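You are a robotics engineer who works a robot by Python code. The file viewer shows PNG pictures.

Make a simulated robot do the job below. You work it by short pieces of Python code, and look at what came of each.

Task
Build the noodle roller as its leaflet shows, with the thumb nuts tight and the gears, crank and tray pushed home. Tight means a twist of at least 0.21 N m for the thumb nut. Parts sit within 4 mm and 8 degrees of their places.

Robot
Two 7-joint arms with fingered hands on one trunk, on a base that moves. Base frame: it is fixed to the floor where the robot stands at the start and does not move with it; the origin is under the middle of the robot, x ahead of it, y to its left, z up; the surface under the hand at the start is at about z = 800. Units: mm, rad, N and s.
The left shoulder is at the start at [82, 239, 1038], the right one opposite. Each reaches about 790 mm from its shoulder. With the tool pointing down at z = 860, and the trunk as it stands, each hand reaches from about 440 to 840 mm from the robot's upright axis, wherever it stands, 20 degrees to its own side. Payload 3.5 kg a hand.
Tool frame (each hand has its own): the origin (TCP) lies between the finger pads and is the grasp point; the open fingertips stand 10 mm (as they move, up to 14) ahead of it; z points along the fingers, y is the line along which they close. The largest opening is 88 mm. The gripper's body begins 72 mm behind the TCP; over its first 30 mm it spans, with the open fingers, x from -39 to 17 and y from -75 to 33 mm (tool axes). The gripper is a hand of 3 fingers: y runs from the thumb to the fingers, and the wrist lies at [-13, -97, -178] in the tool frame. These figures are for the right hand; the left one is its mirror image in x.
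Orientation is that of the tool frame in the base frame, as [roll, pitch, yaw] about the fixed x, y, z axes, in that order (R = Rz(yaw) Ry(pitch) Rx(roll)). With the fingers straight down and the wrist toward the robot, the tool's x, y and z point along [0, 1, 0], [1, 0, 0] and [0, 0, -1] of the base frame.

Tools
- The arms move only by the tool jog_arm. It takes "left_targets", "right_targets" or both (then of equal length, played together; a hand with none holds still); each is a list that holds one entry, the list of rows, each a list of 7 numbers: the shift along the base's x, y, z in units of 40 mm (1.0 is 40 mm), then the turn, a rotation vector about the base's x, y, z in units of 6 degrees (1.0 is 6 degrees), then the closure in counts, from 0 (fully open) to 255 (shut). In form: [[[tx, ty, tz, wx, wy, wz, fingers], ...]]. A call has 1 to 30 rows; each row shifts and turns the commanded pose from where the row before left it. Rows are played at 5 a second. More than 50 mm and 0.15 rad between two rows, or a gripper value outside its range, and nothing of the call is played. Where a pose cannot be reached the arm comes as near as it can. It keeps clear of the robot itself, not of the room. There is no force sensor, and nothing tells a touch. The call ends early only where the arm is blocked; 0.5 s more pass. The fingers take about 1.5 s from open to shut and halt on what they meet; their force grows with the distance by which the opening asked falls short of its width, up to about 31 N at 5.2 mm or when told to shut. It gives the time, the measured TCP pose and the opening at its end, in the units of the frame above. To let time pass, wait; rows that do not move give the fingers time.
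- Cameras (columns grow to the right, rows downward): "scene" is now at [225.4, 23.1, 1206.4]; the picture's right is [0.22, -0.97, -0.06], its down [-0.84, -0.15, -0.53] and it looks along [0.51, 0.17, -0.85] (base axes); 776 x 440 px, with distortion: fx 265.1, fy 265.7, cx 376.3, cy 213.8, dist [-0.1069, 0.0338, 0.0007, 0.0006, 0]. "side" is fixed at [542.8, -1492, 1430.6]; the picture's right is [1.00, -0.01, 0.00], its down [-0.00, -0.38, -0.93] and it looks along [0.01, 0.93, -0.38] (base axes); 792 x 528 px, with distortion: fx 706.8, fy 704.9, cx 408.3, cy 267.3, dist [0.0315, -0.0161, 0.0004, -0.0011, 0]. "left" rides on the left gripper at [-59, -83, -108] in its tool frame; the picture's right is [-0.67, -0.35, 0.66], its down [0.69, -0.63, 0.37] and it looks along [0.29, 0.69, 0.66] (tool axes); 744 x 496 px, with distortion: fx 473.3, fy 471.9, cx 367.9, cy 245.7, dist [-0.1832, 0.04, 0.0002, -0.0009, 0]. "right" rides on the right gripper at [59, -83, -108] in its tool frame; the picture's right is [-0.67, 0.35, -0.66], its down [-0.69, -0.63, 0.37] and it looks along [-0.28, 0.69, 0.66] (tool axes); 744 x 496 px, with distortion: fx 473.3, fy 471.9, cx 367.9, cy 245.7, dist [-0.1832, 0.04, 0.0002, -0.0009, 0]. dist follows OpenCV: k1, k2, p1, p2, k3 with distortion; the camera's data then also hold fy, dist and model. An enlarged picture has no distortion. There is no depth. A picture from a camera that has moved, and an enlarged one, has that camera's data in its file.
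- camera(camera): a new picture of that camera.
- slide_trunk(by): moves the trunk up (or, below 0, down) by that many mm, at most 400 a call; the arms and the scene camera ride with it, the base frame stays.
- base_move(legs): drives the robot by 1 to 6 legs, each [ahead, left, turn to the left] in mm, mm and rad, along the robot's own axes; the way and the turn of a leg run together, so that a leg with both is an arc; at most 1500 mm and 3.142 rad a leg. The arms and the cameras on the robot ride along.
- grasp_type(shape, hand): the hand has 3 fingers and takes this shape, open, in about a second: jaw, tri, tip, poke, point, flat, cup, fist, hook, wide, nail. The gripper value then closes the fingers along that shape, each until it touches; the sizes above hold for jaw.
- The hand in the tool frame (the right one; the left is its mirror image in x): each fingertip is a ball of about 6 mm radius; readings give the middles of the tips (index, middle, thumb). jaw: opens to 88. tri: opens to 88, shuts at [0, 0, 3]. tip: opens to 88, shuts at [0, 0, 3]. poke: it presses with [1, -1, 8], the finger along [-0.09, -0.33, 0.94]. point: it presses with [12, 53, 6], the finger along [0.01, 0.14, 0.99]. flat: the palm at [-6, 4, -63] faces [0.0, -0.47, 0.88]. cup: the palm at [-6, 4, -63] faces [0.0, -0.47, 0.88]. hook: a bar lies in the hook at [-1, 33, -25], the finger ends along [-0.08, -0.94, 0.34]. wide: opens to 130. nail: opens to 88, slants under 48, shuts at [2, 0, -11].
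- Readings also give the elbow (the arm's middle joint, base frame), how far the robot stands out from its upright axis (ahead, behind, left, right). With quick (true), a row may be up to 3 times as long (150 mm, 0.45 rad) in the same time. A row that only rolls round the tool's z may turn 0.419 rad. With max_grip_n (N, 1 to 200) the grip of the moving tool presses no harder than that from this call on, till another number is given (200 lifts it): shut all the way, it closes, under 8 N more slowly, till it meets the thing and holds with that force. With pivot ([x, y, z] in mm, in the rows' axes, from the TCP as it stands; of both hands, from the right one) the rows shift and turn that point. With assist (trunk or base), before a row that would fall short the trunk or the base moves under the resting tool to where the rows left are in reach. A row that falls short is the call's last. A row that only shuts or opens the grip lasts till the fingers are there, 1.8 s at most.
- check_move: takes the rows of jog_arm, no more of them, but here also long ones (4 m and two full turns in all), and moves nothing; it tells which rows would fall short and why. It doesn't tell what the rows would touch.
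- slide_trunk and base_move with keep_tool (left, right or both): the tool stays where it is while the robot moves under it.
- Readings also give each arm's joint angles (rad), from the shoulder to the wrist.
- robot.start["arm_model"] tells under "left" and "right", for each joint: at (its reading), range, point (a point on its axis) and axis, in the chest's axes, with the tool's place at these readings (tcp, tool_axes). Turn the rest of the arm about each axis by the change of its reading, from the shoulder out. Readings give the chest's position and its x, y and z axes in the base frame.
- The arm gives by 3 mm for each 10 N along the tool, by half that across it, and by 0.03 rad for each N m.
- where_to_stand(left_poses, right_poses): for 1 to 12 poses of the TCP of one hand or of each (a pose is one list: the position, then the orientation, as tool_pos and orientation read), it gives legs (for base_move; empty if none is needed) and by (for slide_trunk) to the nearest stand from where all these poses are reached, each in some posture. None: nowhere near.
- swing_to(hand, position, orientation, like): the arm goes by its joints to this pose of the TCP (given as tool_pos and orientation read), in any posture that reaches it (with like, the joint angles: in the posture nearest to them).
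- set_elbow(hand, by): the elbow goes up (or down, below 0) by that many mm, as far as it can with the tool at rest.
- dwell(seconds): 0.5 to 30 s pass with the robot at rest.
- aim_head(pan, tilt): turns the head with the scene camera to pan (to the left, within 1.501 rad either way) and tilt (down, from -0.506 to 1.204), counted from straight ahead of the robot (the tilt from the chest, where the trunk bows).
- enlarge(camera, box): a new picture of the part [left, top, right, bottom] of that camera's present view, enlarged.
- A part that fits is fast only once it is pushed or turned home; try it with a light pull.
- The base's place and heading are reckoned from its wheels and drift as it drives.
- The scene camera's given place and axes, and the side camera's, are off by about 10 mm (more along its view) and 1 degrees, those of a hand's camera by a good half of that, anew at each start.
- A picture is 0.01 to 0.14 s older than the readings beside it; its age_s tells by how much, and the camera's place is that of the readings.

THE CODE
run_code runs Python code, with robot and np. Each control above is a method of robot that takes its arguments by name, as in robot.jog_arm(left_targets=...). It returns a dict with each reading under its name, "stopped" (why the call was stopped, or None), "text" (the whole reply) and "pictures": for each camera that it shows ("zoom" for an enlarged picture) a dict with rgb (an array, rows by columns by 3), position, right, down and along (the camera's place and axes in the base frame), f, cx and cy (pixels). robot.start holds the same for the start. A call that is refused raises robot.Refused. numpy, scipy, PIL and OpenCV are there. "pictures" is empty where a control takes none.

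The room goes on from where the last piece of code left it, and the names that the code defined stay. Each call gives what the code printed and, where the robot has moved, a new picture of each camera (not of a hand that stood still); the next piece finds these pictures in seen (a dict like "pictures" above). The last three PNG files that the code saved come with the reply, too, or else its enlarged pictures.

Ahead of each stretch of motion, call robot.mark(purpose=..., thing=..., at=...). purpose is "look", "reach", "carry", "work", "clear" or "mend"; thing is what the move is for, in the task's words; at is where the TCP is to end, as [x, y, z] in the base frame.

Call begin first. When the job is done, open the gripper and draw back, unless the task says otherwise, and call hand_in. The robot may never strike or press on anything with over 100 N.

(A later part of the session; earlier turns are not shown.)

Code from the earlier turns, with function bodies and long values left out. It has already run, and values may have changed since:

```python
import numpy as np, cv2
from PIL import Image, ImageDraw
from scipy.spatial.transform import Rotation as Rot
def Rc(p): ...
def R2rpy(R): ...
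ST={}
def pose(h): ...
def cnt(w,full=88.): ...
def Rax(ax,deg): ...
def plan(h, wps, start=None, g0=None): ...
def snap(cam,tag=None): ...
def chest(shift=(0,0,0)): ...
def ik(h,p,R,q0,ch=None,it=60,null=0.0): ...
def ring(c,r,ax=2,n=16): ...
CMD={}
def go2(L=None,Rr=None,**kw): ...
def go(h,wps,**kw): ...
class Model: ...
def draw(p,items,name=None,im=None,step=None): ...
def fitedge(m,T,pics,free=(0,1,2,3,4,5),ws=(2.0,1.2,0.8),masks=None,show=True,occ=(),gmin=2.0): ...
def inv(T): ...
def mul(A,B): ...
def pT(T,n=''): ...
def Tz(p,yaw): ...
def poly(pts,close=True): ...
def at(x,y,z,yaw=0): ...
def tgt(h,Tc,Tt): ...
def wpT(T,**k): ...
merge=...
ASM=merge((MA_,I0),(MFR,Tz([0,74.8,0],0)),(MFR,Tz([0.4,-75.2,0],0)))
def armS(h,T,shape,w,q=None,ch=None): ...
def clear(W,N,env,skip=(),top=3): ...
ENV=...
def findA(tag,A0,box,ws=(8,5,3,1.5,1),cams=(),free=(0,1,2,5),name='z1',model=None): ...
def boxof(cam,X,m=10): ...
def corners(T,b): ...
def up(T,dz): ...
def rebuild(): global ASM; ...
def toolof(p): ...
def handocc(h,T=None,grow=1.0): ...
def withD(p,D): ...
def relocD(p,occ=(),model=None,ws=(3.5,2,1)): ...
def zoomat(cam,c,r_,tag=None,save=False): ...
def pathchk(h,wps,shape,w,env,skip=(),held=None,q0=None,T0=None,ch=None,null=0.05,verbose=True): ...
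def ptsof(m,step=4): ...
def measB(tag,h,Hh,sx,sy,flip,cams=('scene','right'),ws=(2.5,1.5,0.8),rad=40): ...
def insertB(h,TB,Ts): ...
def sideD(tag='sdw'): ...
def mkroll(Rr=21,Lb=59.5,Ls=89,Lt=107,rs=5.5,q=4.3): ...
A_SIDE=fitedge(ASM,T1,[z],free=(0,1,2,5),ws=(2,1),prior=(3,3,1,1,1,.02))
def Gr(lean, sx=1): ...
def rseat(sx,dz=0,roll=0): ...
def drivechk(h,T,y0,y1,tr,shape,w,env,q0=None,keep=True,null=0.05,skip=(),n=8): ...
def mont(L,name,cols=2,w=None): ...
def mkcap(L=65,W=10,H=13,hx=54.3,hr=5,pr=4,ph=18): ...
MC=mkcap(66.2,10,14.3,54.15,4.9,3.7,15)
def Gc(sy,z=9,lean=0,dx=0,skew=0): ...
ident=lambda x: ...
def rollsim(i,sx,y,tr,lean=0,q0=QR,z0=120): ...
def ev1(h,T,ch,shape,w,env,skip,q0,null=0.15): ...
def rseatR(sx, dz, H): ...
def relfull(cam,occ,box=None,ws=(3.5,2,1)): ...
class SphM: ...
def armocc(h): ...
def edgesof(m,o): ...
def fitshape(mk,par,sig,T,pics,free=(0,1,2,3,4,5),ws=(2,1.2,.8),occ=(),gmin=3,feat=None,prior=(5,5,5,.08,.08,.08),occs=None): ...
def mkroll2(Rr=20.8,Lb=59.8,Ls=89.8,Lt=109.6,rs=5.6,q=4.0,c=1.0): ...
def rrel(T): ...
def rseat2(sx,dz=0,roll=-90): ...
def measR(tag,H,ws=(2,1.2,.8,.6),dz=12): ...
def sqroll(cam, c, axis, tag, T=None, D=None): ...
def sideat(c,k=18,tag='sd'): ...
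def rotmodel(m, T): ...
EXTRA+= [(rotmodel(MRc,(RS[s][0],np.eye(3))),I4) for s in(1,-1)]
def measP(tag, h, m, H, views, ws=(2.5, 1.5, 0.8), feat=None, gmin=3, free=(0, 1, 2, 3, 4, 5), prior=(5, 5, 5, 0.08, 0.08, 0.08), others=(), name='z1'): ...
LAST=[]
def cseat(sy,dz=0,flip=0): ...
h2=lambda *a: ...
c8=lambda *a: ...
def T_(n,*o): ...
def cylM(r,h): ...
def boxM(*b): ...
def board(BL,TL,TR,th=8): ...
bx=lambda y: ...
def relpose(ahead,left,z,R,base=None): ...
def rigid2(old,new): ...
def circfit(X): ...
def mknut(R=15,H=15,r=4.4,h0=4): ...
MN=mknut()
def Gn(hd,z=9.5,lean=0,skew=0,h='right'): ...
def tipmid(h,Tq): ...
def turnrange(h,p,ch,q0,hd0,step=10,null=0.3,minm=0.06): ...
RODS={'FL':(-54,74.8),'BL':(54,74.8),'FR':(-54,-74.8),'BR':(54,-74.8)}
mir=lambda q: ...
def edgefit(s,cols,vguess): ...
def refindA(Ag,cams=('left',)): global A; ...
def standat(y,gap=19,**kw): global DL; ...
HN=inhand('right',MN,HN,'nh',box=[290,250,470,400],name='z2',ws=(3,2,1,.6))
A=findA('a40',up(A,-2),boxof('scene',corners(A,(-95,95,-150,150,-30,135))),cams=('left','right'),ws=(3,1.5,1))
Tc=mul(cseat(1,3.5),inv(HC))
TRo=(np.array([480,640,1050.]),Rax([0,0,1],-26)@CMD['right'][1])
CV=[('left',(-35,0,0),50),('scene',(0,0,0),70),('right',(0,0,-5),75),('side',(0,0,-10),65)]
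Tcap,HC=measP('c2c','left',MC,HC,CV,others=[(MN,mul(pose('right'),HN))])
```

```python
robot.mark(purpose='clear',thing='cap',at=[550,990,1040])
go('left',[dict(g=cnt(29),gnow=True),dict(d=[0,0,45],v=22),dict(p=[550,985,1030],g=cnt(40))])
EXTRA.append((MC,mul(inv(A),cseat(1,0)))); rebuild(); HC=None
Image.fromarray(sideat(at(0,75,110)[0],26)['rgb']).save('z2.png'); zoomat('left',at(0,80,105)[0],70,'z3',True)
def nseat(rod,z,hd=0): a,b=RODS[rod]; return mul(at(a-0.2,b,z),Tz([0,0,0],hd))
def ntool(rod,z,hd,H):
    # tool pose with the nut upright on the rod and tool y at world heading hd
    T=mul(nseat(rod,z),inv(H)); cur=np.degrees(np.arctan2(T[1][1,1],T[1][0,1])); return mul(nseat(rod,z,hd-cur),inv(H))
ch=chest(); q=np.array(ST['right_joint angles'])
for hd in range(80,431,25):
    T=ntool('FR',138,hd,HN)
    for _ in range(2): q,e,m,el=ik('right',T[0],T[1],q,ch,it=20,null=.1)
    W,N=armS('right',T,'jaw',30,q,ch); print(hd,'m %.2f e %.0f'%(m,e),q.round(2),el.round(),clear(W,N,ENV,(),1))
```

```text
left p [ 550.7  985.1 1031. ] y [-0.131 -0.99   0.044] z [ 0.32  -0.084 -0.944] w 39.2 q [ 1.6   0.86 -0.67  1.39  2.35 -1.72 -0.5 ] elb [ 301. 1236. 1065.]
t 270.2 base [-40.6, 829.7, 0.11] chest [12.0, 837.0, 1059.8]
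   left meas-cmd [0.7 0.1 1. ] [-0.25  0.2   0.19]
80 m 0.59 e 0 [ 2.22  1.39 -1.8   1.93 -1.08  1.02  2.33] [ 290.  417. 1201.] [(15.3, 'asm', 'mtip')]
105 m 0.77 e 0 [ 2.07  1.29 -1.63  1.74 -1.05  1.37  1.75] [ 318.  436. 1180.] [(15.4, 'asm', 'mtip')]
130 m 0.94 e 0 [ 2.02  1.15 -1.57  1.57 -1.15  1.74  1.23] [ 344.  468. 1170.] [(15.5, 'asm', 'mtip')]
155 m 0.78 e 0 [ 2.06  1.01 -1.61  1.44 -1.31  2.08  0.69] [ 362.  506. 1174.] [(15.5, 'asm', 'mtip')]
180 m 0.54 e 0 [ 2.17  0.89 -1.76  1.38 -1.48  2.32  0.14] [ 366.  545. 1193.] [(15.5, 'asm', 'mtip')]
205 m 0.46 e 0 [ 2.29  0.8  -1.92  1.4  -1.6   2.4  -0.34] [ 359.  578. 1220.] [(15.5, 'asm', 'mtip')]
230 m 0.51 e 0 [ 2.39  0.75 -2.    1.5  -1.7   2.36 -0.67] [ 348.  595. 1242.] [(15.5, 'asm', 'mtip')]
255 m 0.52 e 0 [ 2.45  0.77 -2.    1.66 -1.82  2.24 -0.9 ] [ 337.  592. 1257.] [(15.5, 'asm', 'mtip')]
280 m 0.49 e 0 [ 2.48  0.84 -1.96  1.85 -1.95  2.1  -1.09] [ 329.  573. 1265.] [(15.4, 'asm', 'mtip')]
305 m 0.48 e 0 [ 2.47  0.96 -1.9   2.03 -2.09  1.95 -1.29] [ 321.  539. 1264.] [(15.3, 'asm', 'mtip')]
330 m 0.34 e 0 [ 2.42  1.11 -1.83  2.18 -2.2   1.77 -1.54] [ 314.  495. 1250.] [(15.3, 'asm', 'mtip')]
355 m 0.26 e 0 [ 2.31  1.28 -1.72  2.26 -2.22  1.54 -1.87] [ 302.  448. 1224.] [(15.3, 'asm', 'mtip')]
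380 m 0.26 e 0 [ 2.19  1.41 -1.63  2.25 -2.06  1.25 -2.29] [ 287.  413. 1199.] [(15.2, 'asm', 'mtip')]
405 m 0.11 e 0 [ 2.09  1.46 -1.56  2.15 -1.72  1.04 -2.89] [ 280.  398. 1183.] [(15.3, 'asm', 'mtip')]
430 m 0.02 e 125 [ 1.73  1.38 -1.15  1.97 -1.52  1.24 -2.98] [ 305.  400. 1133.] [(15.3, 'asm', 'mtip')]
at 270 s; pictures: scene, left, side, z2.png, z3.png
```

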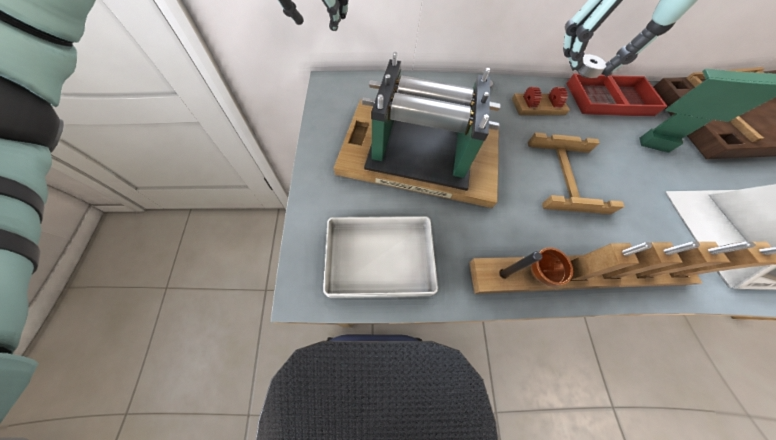

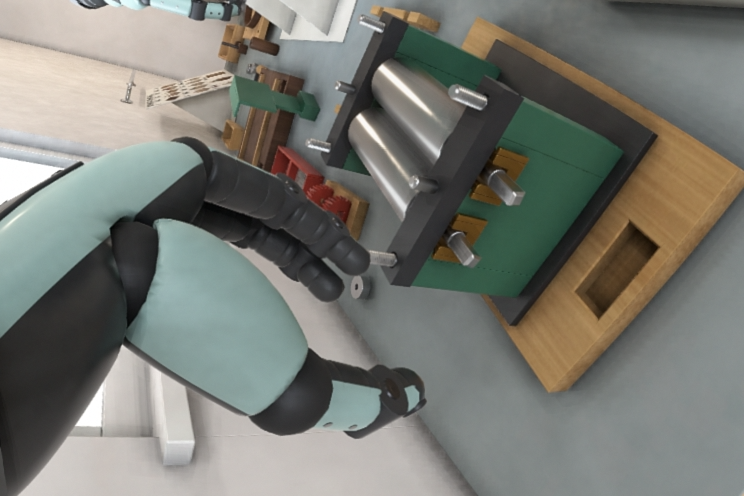

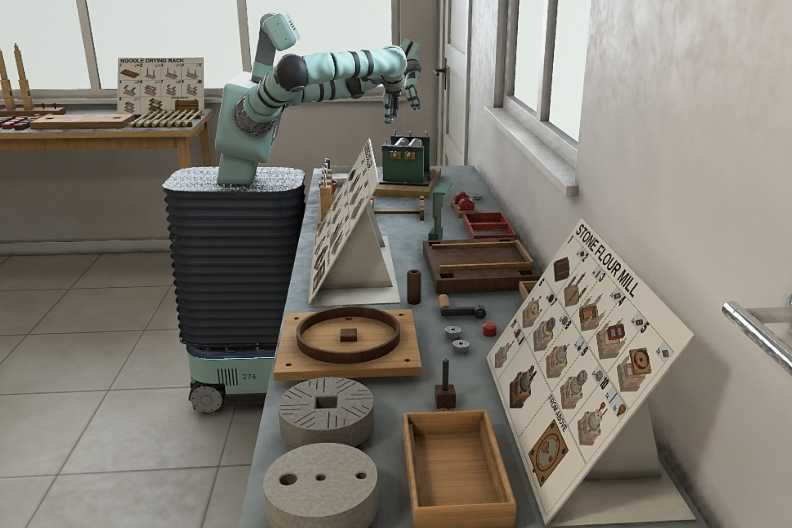

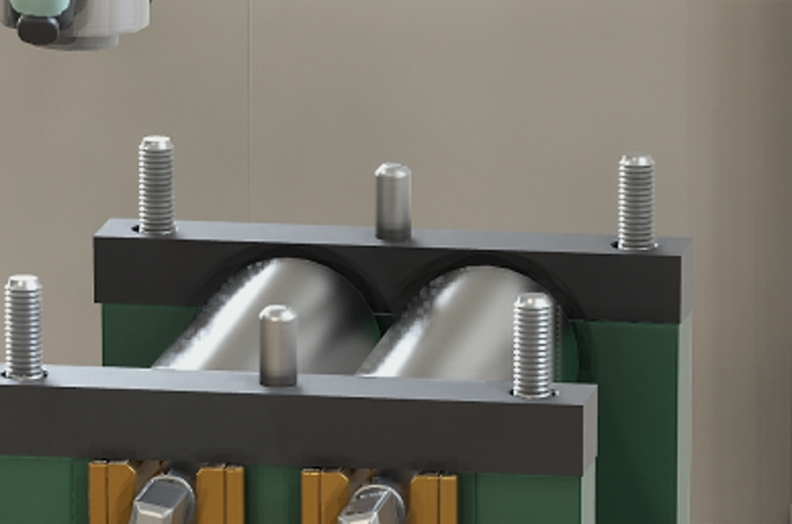

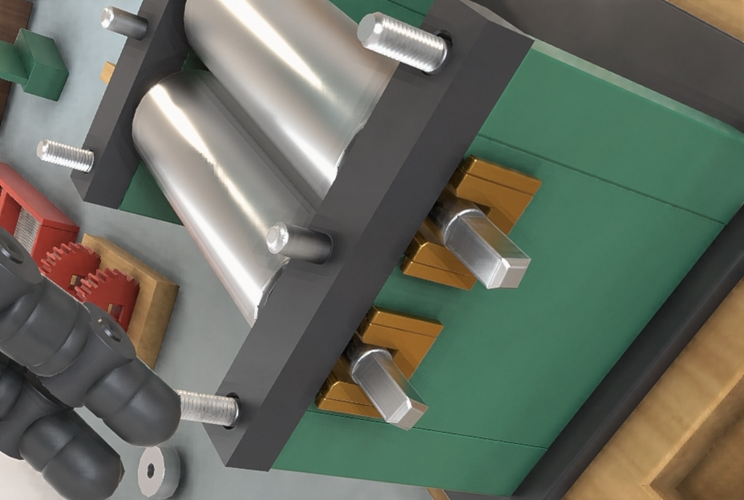

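```python
def rows_chk(h,wps,**kw):
    rows=plan(h,wps,CMD[h]); r=robot.check_move(**{h+'_targets':[rows[:30]]}); print(len(rows),'rows:',r['text'][:600]); return 'every row is in reach' in r['text']
hds=np.linspace(81,385,7)[1:]; p0=CMD['right'][0]; wps=[]
for k,hd in enumerate(hds):
    f=(k+1)/len(hds); T=ntool('FR',150,hd,HN); pp=p0*(1-f)+T[0]*f; pp[2]=p0[2]+(T[0][2]-p0[2])*f**2; wps.append(dict(p=pp,R=T[1],w=0.3))
pathchk('right',wps,'jaw',30,ENV,held=(ptsof(MN),HN),null=.05)
if rows_chk('right',wps):
    robot.mark(purpose='carry',thing='thumb nut',at=[float(x) for x in wps[-1]['p']])
    go('right',wps,quick=True); print(ST['right_fingertips'])
    NV=[('right',(0,0,5),26),('scene',(0,0,0),28),('left',(0,0,0),28),('side',(0,0,-5),28)]
    Tn,HN=measP('n1a','right',MN,HN,NV,prior=(3,3,3,.08,.08,.1),ws=(3,2,1.2,.7))
```

```text
wp 0 [ 477.  656. 1049.] (89.8, 'asm', 'mtip') (94.9, 'asm', 'part') m 0.61 e 0 [ 2.21  1.26 -1.74  1.41 -1.22  2.09  0.87] [ 315.  448. 1204.]
  wp 1 [ 474.  672. 1044.] (84.2, 'asm', 'mtip') (81.6, 'asm', 'part') m 0.26 e 0 [ 2.36  0.98 -1.98  1.31 -1.63  2.6  -0.29] [ 337.  526. 1236.]
  wp 2 [ 471.  689. 1037.] (70.9, 'asm', 'ttip') (67.3, 'asm', 'part') m 0.25 e 0 [ 2.54  0.86 -2.13  1.51 -1.79  2.46 -0.95] [ 320.  568. 1275.]
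  wp 3 [ 467.  706. 1027.] (52.6, 'asm', 'ttip') (51.9, 'asm', 'part') m 0.39 e 0 [ 2.58  0.96 -2.    1.87 -1.98  2.14 -1.28] [ 304.  540. 1284.]
  wp 4 [ 462.  722. 1014.] (41.0, 'asm', 'ttip') (36.5, 'asm', 'part') m 0.34 e 0 [ 2.48  1.21 -1.83  2.18 -2.16  1.74 -1.69] [ 294.  470. 1256.]
  wp 5 [458. 737. 998.] (24.6, 'asm', 'mtip') (22.9, 'asm', 'part') m 0.27 e 0 [ 2.23  1.43 -1.64  2.22 -1.96  1.19 -2.42] [ 280.  410. 1204.]
18 rows: every row is in reach
right fingertips at the last pose, as now bent (base frame): [[471.0, 750.0, 993.0], [477.0, 737.0, 993.0], [441.0, 731.0, 994.0]]
right p [457.  736.4 997. ] y [ 0.906  0.424 -0.02 ] z [-0.046  0.051 -0.998] w 22.6 q [ 2.46  1.42 -1.92  2.24 -1.89  1.05 -2.36] elb [ 263.  416. 1238.]
t 274.8 base [-40.6, 829.7, 0.11] chest [13.6, 837.5, 1058.8]
   right meas-cmd [-0.9 -0.8 -0.6] [ 0.23 -0.27  0.06]
[[6.0, 16.9, 3.2], [-8.6, 16.7, 2.8], [2.3, -18.4, 1.3]]
  shape: [0.] ['n1a_right0 n163 in0.53', 'n1a_scene1 n172 in0.44', 'n1a_left2 n93 in0.45', 'n1a_side3 n83 in0.34']
   in A [-58.9 -77.4 150.5] rpy deg [ -5.5  -1.8 -50.6]
at 275 s; pictures: scene, right, side, z1.png
```

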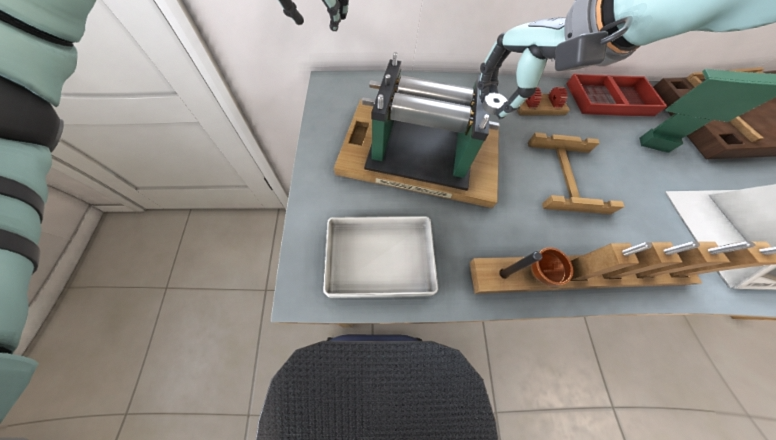

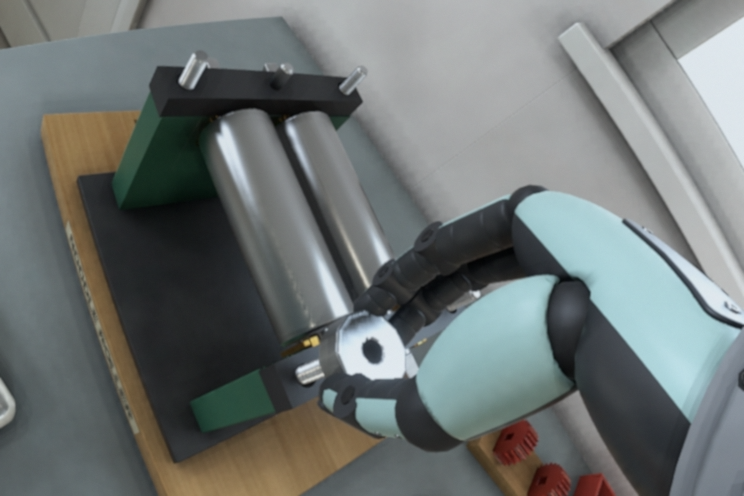

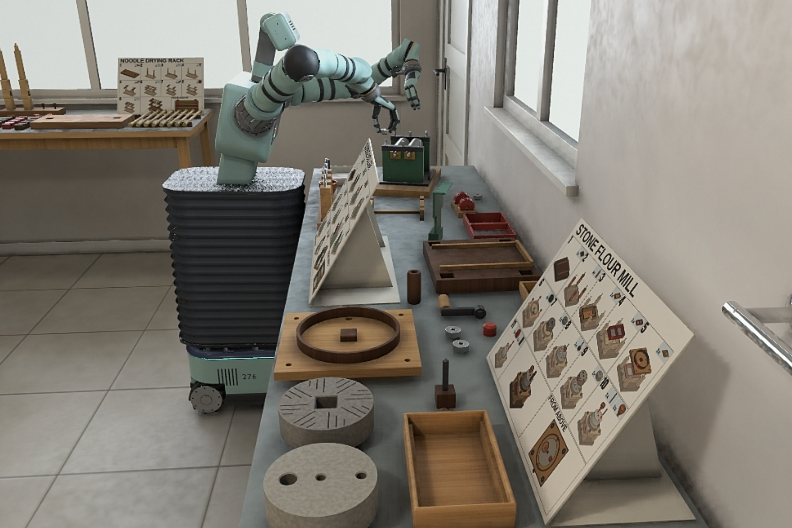

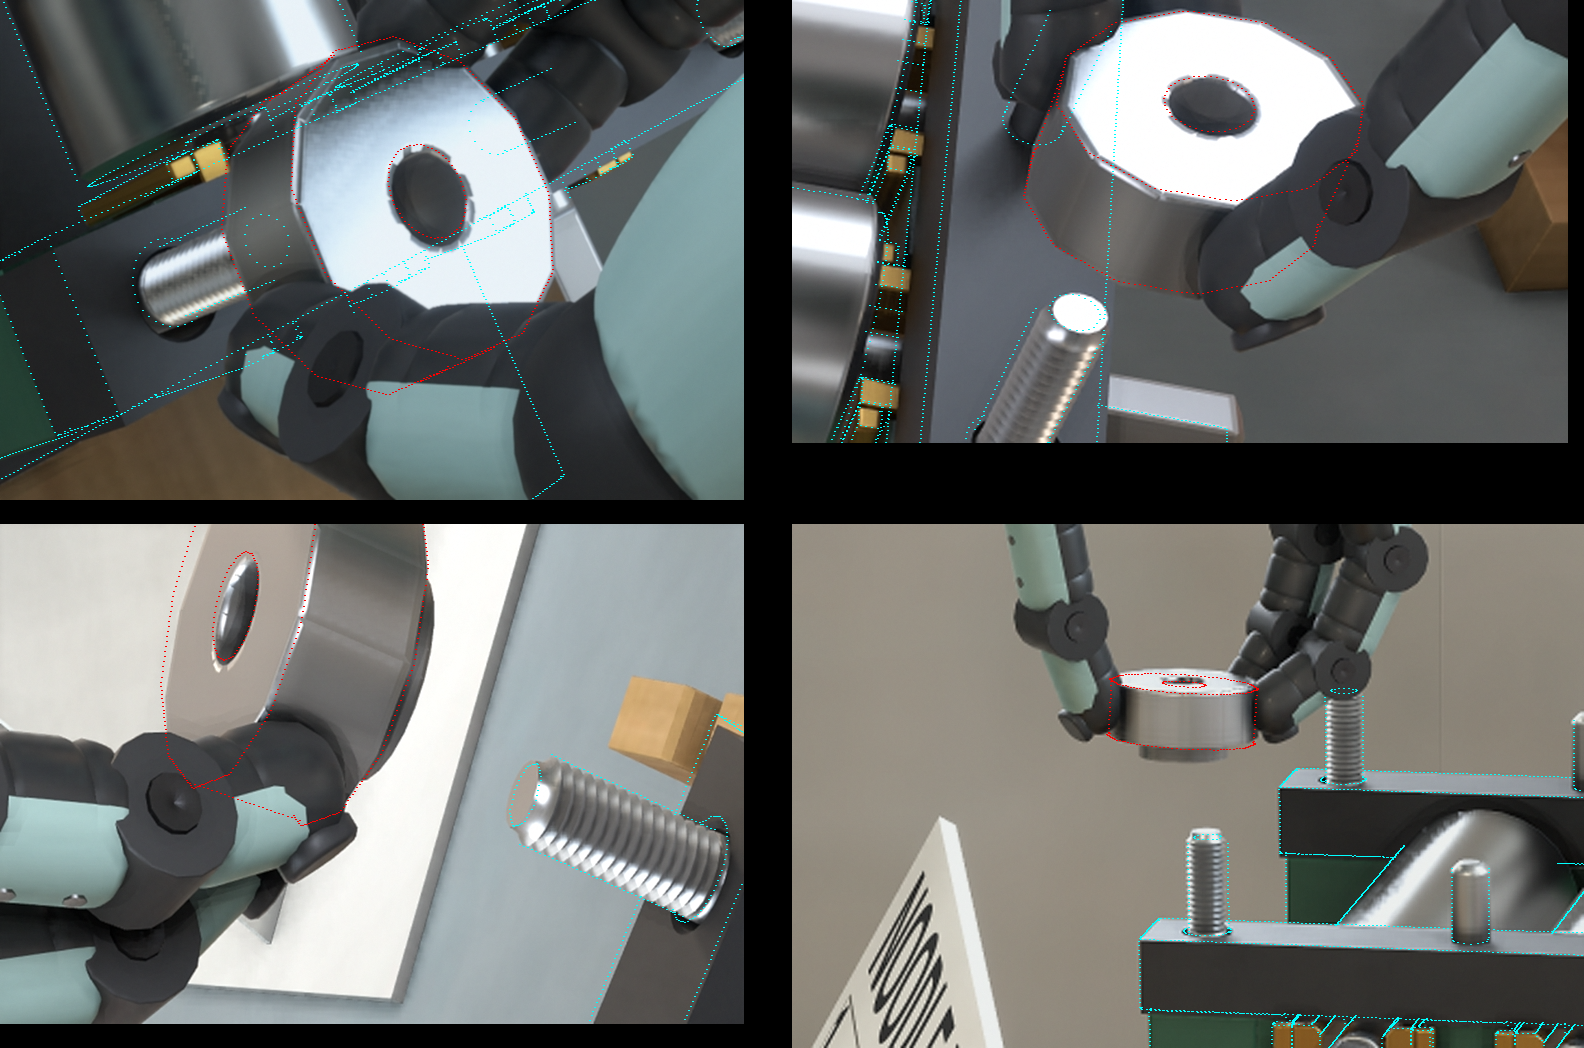

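```python
def mknut(R=15,H=14.8,r=4.4,h0=3.8,rb=8.9):
    pr=[(R*np.cos(t),R*np.sin(t)) for t in np.arange(12)*np.pi/6]
    return Model([],poly([(x,y,h0) for x,y in pr])+poly([(x,y,H) for x,y in pr])+ring([0,0,H],r)+ring([0,0,0],rb,2,24),[(2,(0,0,0),R*.975,h0,H),(2,(0,0,0),rb,0,h0)])
MN=mknut()
def localfix(p,m,T,occ,ws=(3,1.5,.8),show=False):
    # shift the camera in its image plane so that model m at T fits
    Rc_=Rc(p); Tm=(T[0],Rc_); mm=merge((m,mul(inv(Tm),T))) if False else None
    best=T
    for w in ws: best=fitedge(m,best,[p],free=(0,1,2),ws=(w,),occ=occ,show=False,prior=(.6,.6,.6,1,1,1),gmin=3)
    d=best[0]-T[0]; v=T[0]-p['position']; v/=np.linalg.norm(v); d-=v*(d@v)
    if show: print('   local',p['tag'],d.round(1))
    return withD(p,(-d,np.eye(3)))
def rodmodel(rod):
    a,b=RODS[rod]; s=np.sign(a)
    return Model([(-66.2-a,66.2-a,-10,10,-34.5,-20.2)],ring([0,0,0],2.9),[(2,(0,0,0),3.9,-20,-1.5)]),at(a,b,135.5)
def measN(tag,h,H,rod,cams=None,ws=(3,2,1.2,.7),rad=27,name='z1',held=True,T0=None,free=(0,1,2,3,4,5),fix=True,prior=(3,3,3,.08,.08,.1)):
    oh='left' if h=='right' else 'right'; cams=cams or (h,'scene',oh,'side')
    fo=snap(h,tag+'_full'); Tq=toolof(fo); T0=mul(Tq,H) if T0 is None else T0; ho=handocc(h,Tq); lo=[handocc(oh)]; ao=[armocc('left'),armocc('right')]
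    Do=relocD(fo,[(MN,T0),ho],ws=(7,4,2,1))
    if held: T0=mul(Do,T0)
    ho=(ho[0],mul(Do,Tq)); rm,rT=rodmodel(rod); c=(T0[0]+[0,0,8]+rT[0]-[0,0,8])/2; pics=[]; occs=[]
    for cam in cams:
        if cam==h: D=Do
        elif cam=='scene': D=relfull('scene',ao+[(MN,T0)],boxof('scene',corners(A,(-95,95,-150,150,-30,135))))
        elif cam=='side': D0=mul(A,inv(A_SIDE)); p=withD(sideat(at(0,0,60)[0],45,tag+'_sw'),D0); D=mul(relocD(p,ao+[(MN,T0)],ws=(6,3.5,2,1)),D0)
        else: D=relfull(cam,lo+[ho,(MN,T0)],ws=(6,3.5,2,1))
        p=withD(zoomat(cam,c,rad,tag+'_'+cam) if cam!='side' else sideat(c,14,tag+'_'+cam),D); oc=[(o[0],o[1]) for o in ao] if cam in('scene','side') else []
        if fix: p=localfix(p,rm,rT,[ho,(MN,T0)]+lo,ws=(1.5,.8),show=True)
        pics.append(p); occs.append([])
    T,_=fitshape(lambda z:MN,[0],[1],T0,pics,free=free,ws=ws,occ=[ho,(ASM,A)]+lo,gmin=3,prior=prior); rel=mul(inv(nseat(rod,0)),T)
    print('   nut base rel. rod',rel[0].round(2),'axis',np.degrees(rel[1][:2,2]).round(1),'yaw %.1f'%np.degrees(R2rpy(rel[1])[2]))
    mont([draw(q,[(MN,T),(rm,rT)]) for q in pics],name); LAST[:]=[pics,ho]
    return T,mul(inv(ho[1]),T)
def nseat(rod,z,hd=0): a,b=RODS[rod]; return mul(at(a,b,z),Tz([0,0,0],hd))
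Tn,HN=measN('n1b','right',(HN[0],HN[1]),'FR'); pT(HN)
```

```text
local n1b_right [13.5 -3.  10. ]
   local n1b_scene [-0.6 -0.3 -0.5]
   local n1b_left [-0.1  0.3 -0.7]
   local n1b_side [-0.4  0.   0.2]
  shape: [0.] ['n1b_right n36 in0.50', 'n1b_scene n138 in0.71', 'n1b_left n127 in0.76', 'n1b_side n137 in0.74']
   nut base rel. rod [ -4.16  -1.87 151.16] axis [1.7 2.1] yaw -48.6
 [-0.4  2.  13.1] rpy deg [177.8   4.1 170.7]
at 275 s; pictures: z1.png
```

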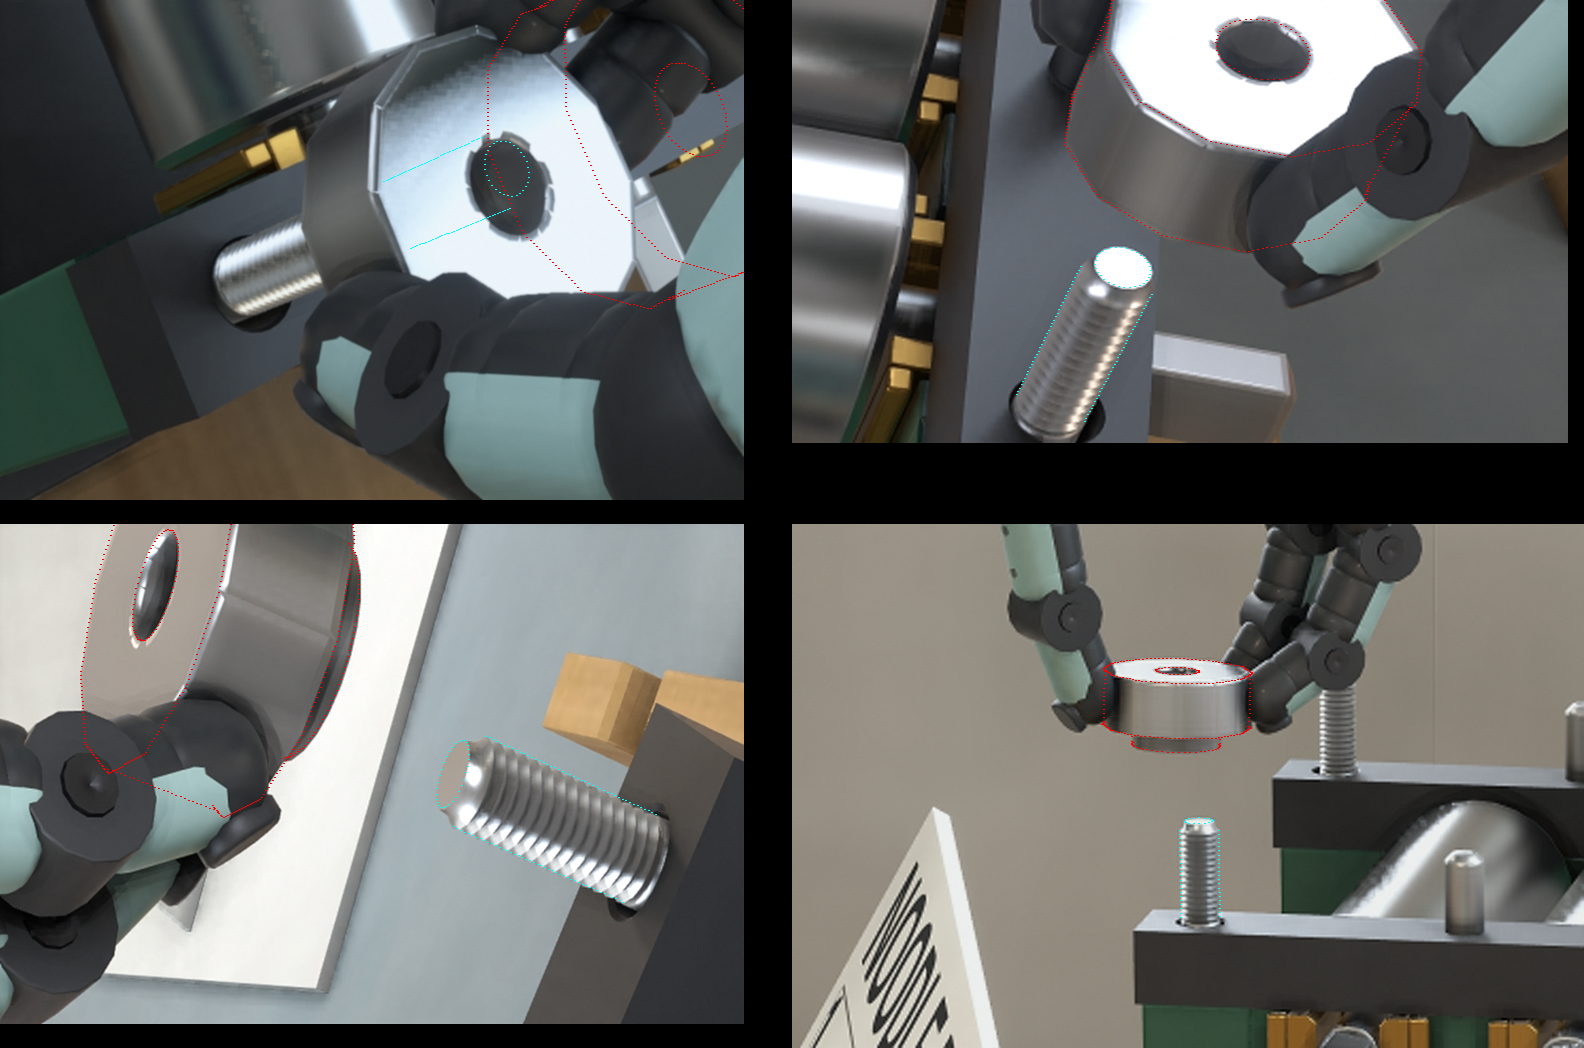

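```python
def nalign(h,Tn,rod,z):
    # command pose that puts the nut upright on the rod's axis without spinning it
    rel=mul(inv(nseat(rod,0)),Tn); zc=rel[1][:,2]; rv=np.cross(zc,[0,0,1]); R=Rot.from_rotvec(rv).as_matrix()@rel[1]
    return tgt(h,Tn,mul(nseat(rod,0),(np.array([0,0,z]),R)))
go('right',[wpT(nalign('right',Tn,'FR',138.5),v=5)])
Tn,HN=measN('n1c','right',HN,'FR',cams=('scene','left','side')); pT(HN)
```

```text
right p [463.4 739.7 983.4] y [0.905 0.425 0.014] z [-0.02   0.075 -0.997] w 22.6 q [ 2.42  1.43 -1.92  2.26 -1.97  0.99 -2.28] elb [ 266.  414. 1228.]
t 275.7 base [-40.6, 829.7, 0.11] chest [13.6, 837.5, 1058.7]
   right meas-cmd [ 1.6  1.6 -1.7] [-0.24  0.21  0.16]
   local n1c_scene [-0.  -0.6  0.3]
   local n1c_left [-0.  -0.   0.1]
   local n1c_side [0.6 0.1 0.3]
  shape: [0.] ['n1c_scene n134 in0.56', 'n1c_left n181 in0.50', 'n1c_side n131 in0.52']
   nut base rel. rod [  0.06   1.72 137.37] axis [1.3 0.3] yaw -49.5
 [ 0.9  2.  13.9] rpy deg [177.5   3.5 171.7]
at 276 s; pictures: scene, right, side, z1.png
```

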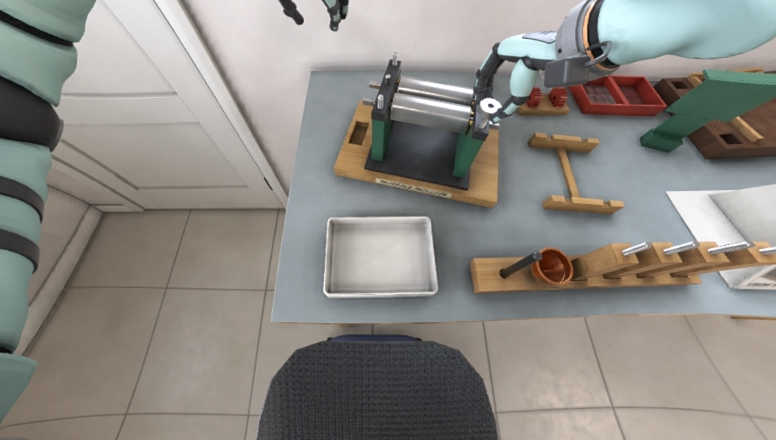

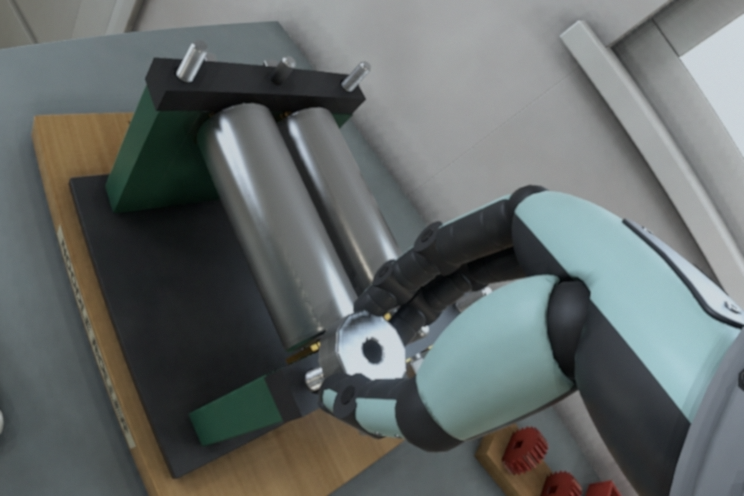

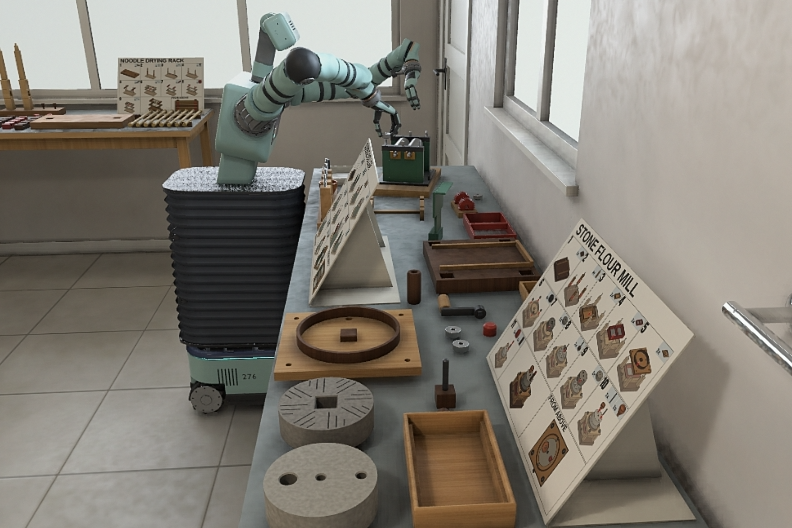

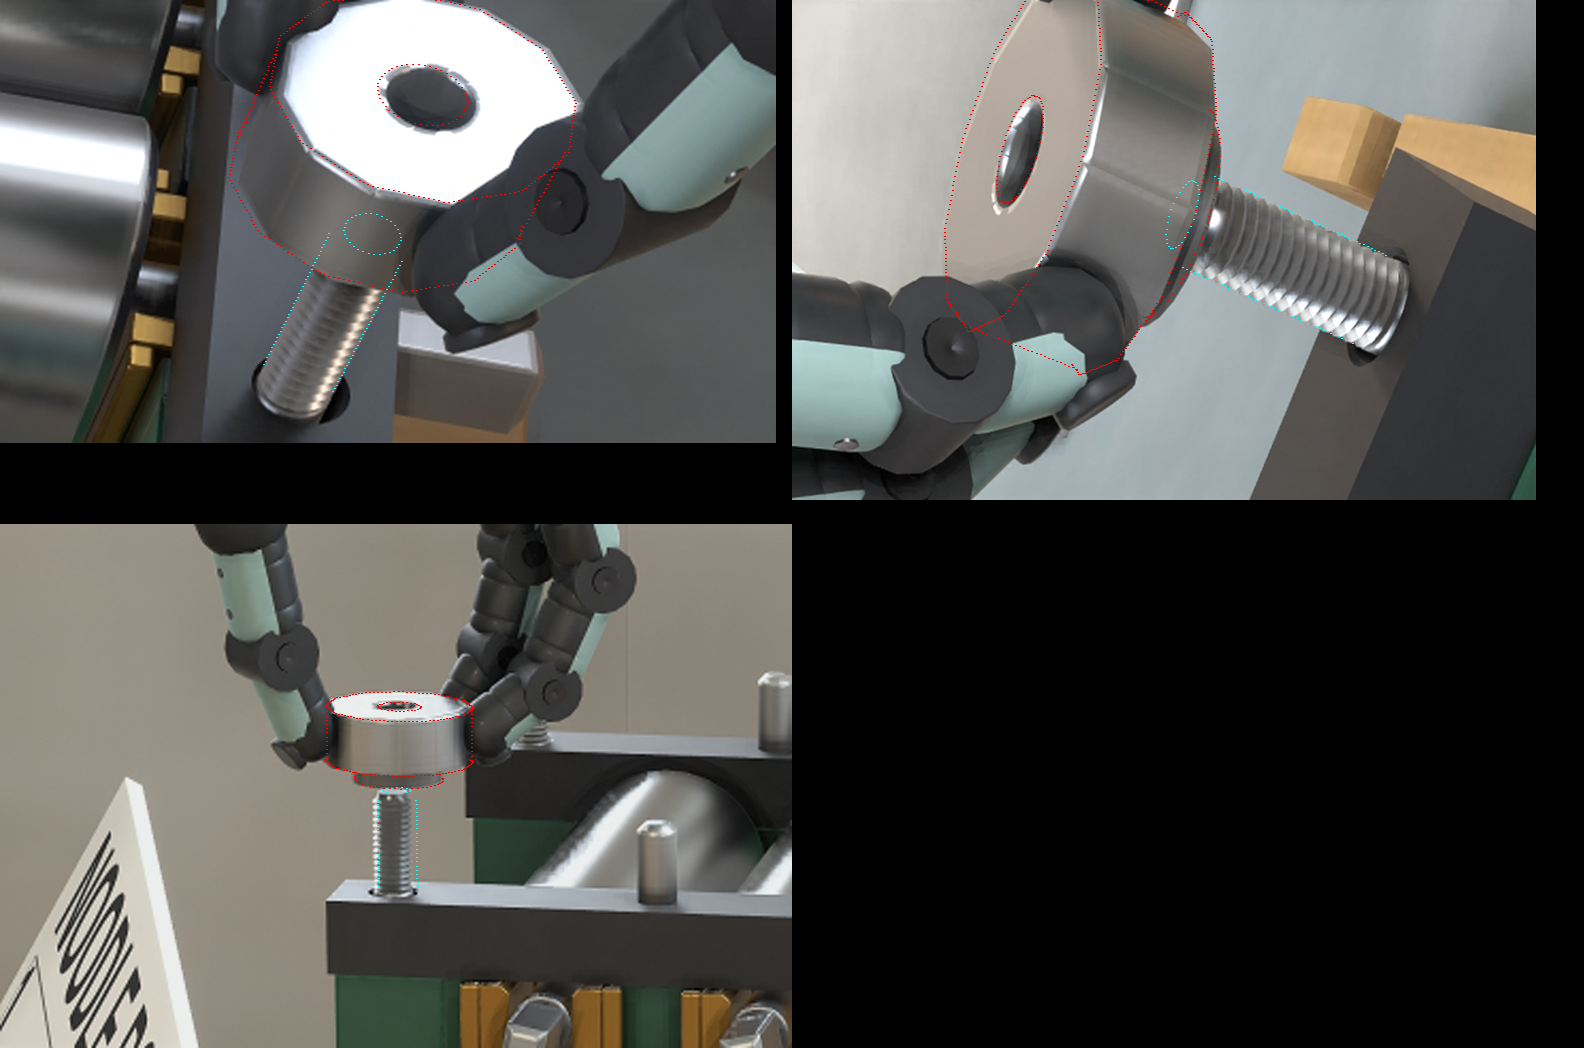

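```python
_lf=localfix
def localfix(p,m,T,occ,ws=None,show=False):
    g=dict(p); g['rgb']=cv2.GaussianBlur(p['rgb'],(0,0),1.5); best=fitedge(m,T,[g],free=(0,1,2),ws=(0.8,),occ=occ,show=False,prior=(.3,.3,.3,1,1,1),gmin=3)
    d=best[0]-T[0]; v=T[0]-p['position']; v/=np.linalg.norm(v); d-=v*(d@v)
    if np.linalg.norm(d)>1.2: d*=0
    return withD(p,(-d,np.eye(3)))
go('right',[dict(d=A[1]@[-1.0,-1.2,0]),dict(d=[0,0,-4.5],v=1.5)]); print(ST['right_fingertips'])
Tn,HN2=measN('n1d','right',HN,'FR',cams=('scene','left','side')); pT(HN2)
```

```text
right p [460.9 737.2 978.7] y [0.905 0.425 0.014] z [-0.021  0.077 -0.997] w 22.4 q [ 2.41  1.43 -1.93  2.27 -1.99  0.98 -2.27] elb [ 268.  418. 1223.]
t 277.0 base [-40.6, 829.8, 0.11] chest [13.5, 837.7, 1058.8]
   right meas-cmd [ 0.2  0.2 -1.9] [-0.14  0.26  0.16]
[[6.0, 16.9, 3.2], [-8.6, 16.7, 2.8], [1.3, -17.4, 2.2]]
  shape: [0.] ['n1d_scene n108 in0.39', 'n1d_left n190 in0.81', 'n1d_side n116 in0.41']
   nut base rel. rod [ -0.05   0.94 132.83] axis [ 1.1 -2.2] yaw -46.9
 [ 1.3  3.  13.5] rpy deg [178.8   1.8 169.2]
at 277 s; pictures: scene, right, side, z1.png
```

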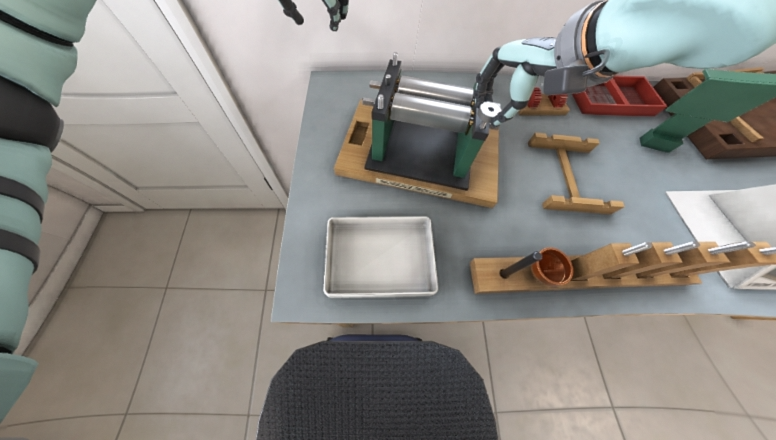

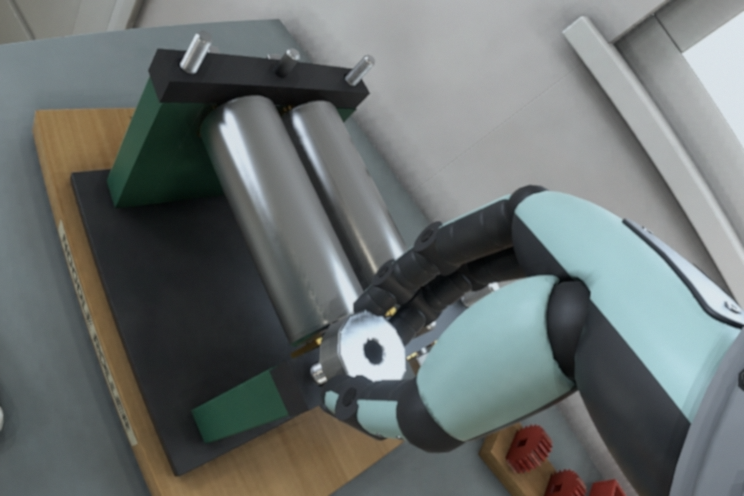

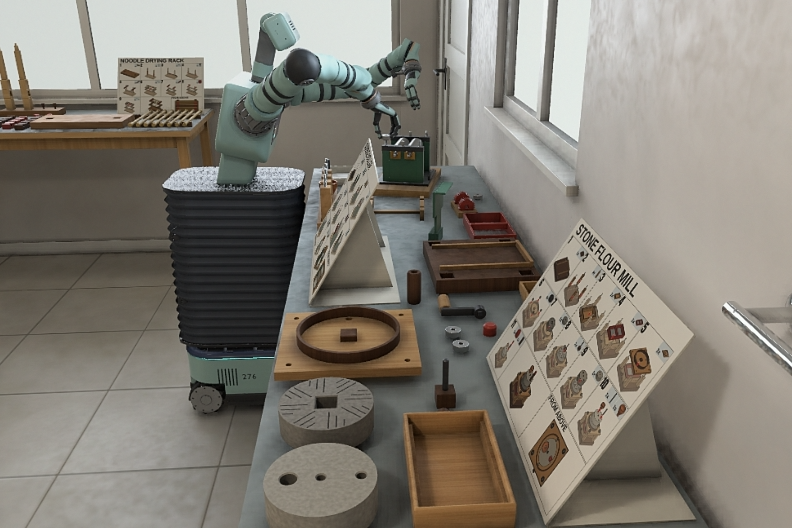

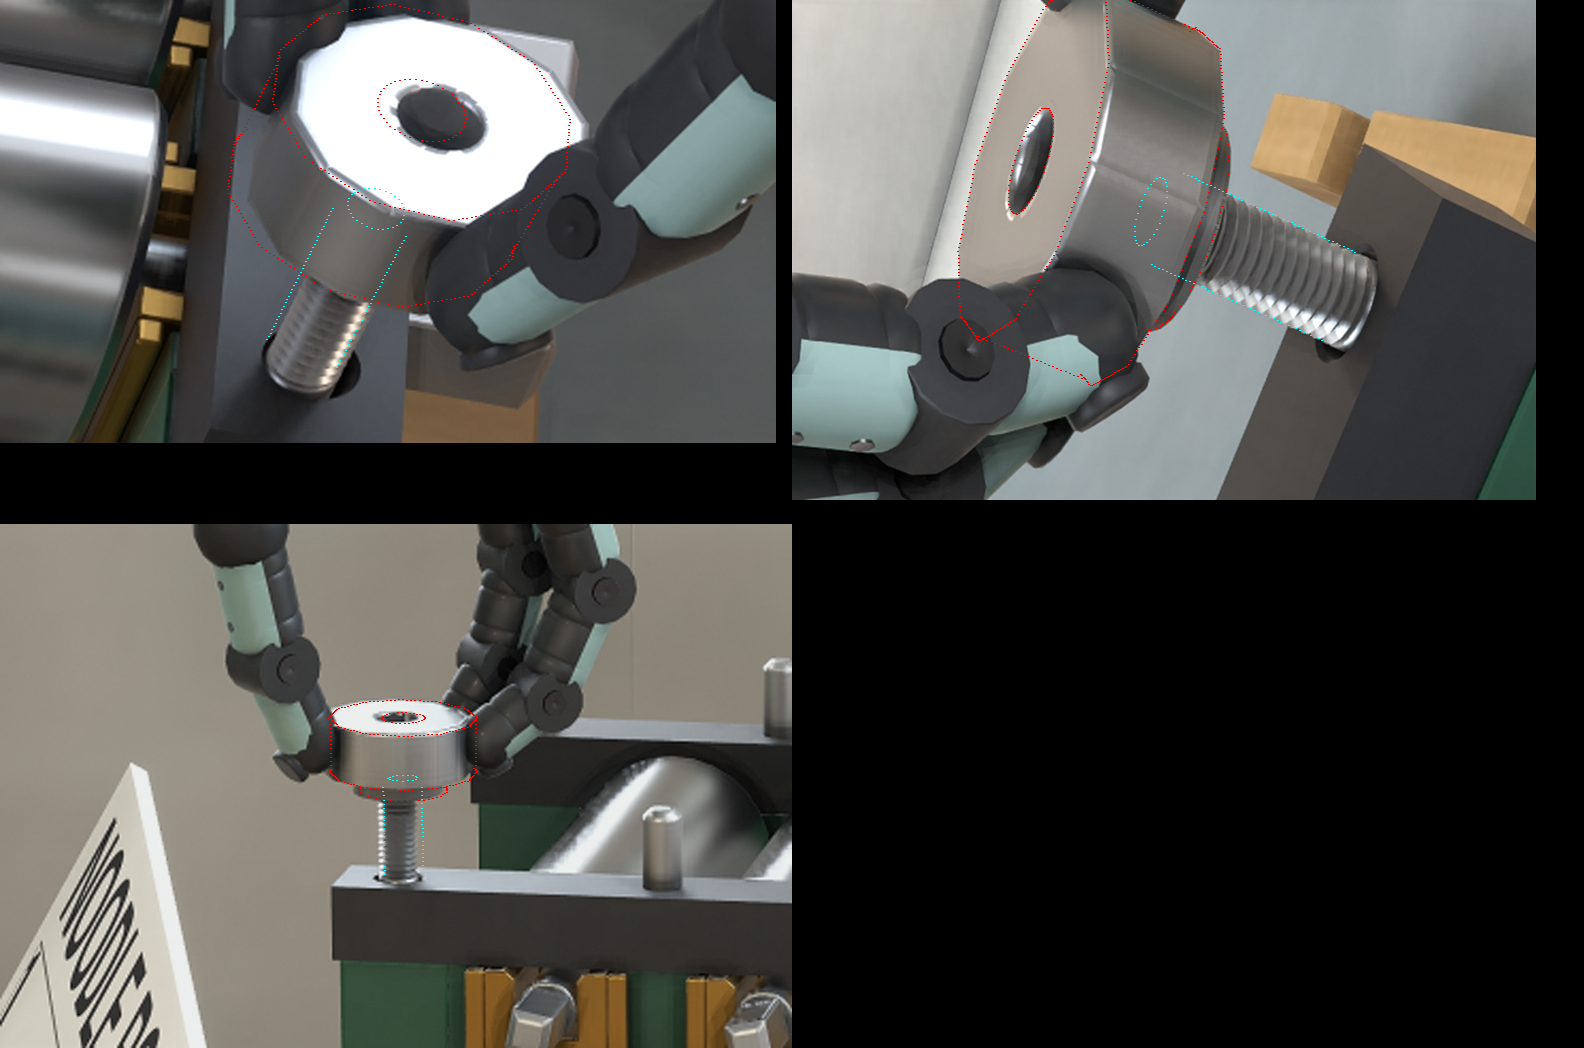

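```python
def nutz(rod,tag='nz',zg=None,show=True):
    # height of the nut on a rod from the fixed side camera: silhouette of the rim against the cap
    a,b=RODS[rod]; D0=mul(A,inv(A_SIDE)); p=withD(sideat(at(a,b,128)[0],9,tag),SD.get('D',D0))
    return p
SD={}
go('right',[dict(d=[0,0,-3],v=1.5)]); print(ST['right_fingertips'])
Tn,HN2=measN('n1e','right',HN,'FR',cams=('scene','left','side')); pT(HN2)
```

```text
right p [461.8 737.6 975.5] y [0.905 0.425 0.014] z [-0.02   0.075 -0.997] w 22.4 q [ 2.4   1.43 -1.93  2.27 -2.    0.98 -2.26] elb [ 268.  414. 1224.]
t 277.8 base [-40.6, 829.8, 0.11] chest [13.5, 837.7, 1058.8]
   right meas-cmd [ 1.1  0.6 -2.1] [-0.24  0.21  0.16]
[[6.0, 16.9, 3.2], [-8.6, 16.7, 2.8], [1.3, -17.4, 2.2]]
  shape: [0.] ['n1e_scene n148 in0.53', 'n1e_left n184 in0.47', 'n1e_side n95 in0.29']
   nut base rel. rod [ -0.69  -0.53 129.21] axis [2.4 0.5] yaw -48.9
 [ 0.   1.9 13.8] rpy deg [176.1   3.  171.2]
at 278 s; pictures: scene, right, side, z1.png
```

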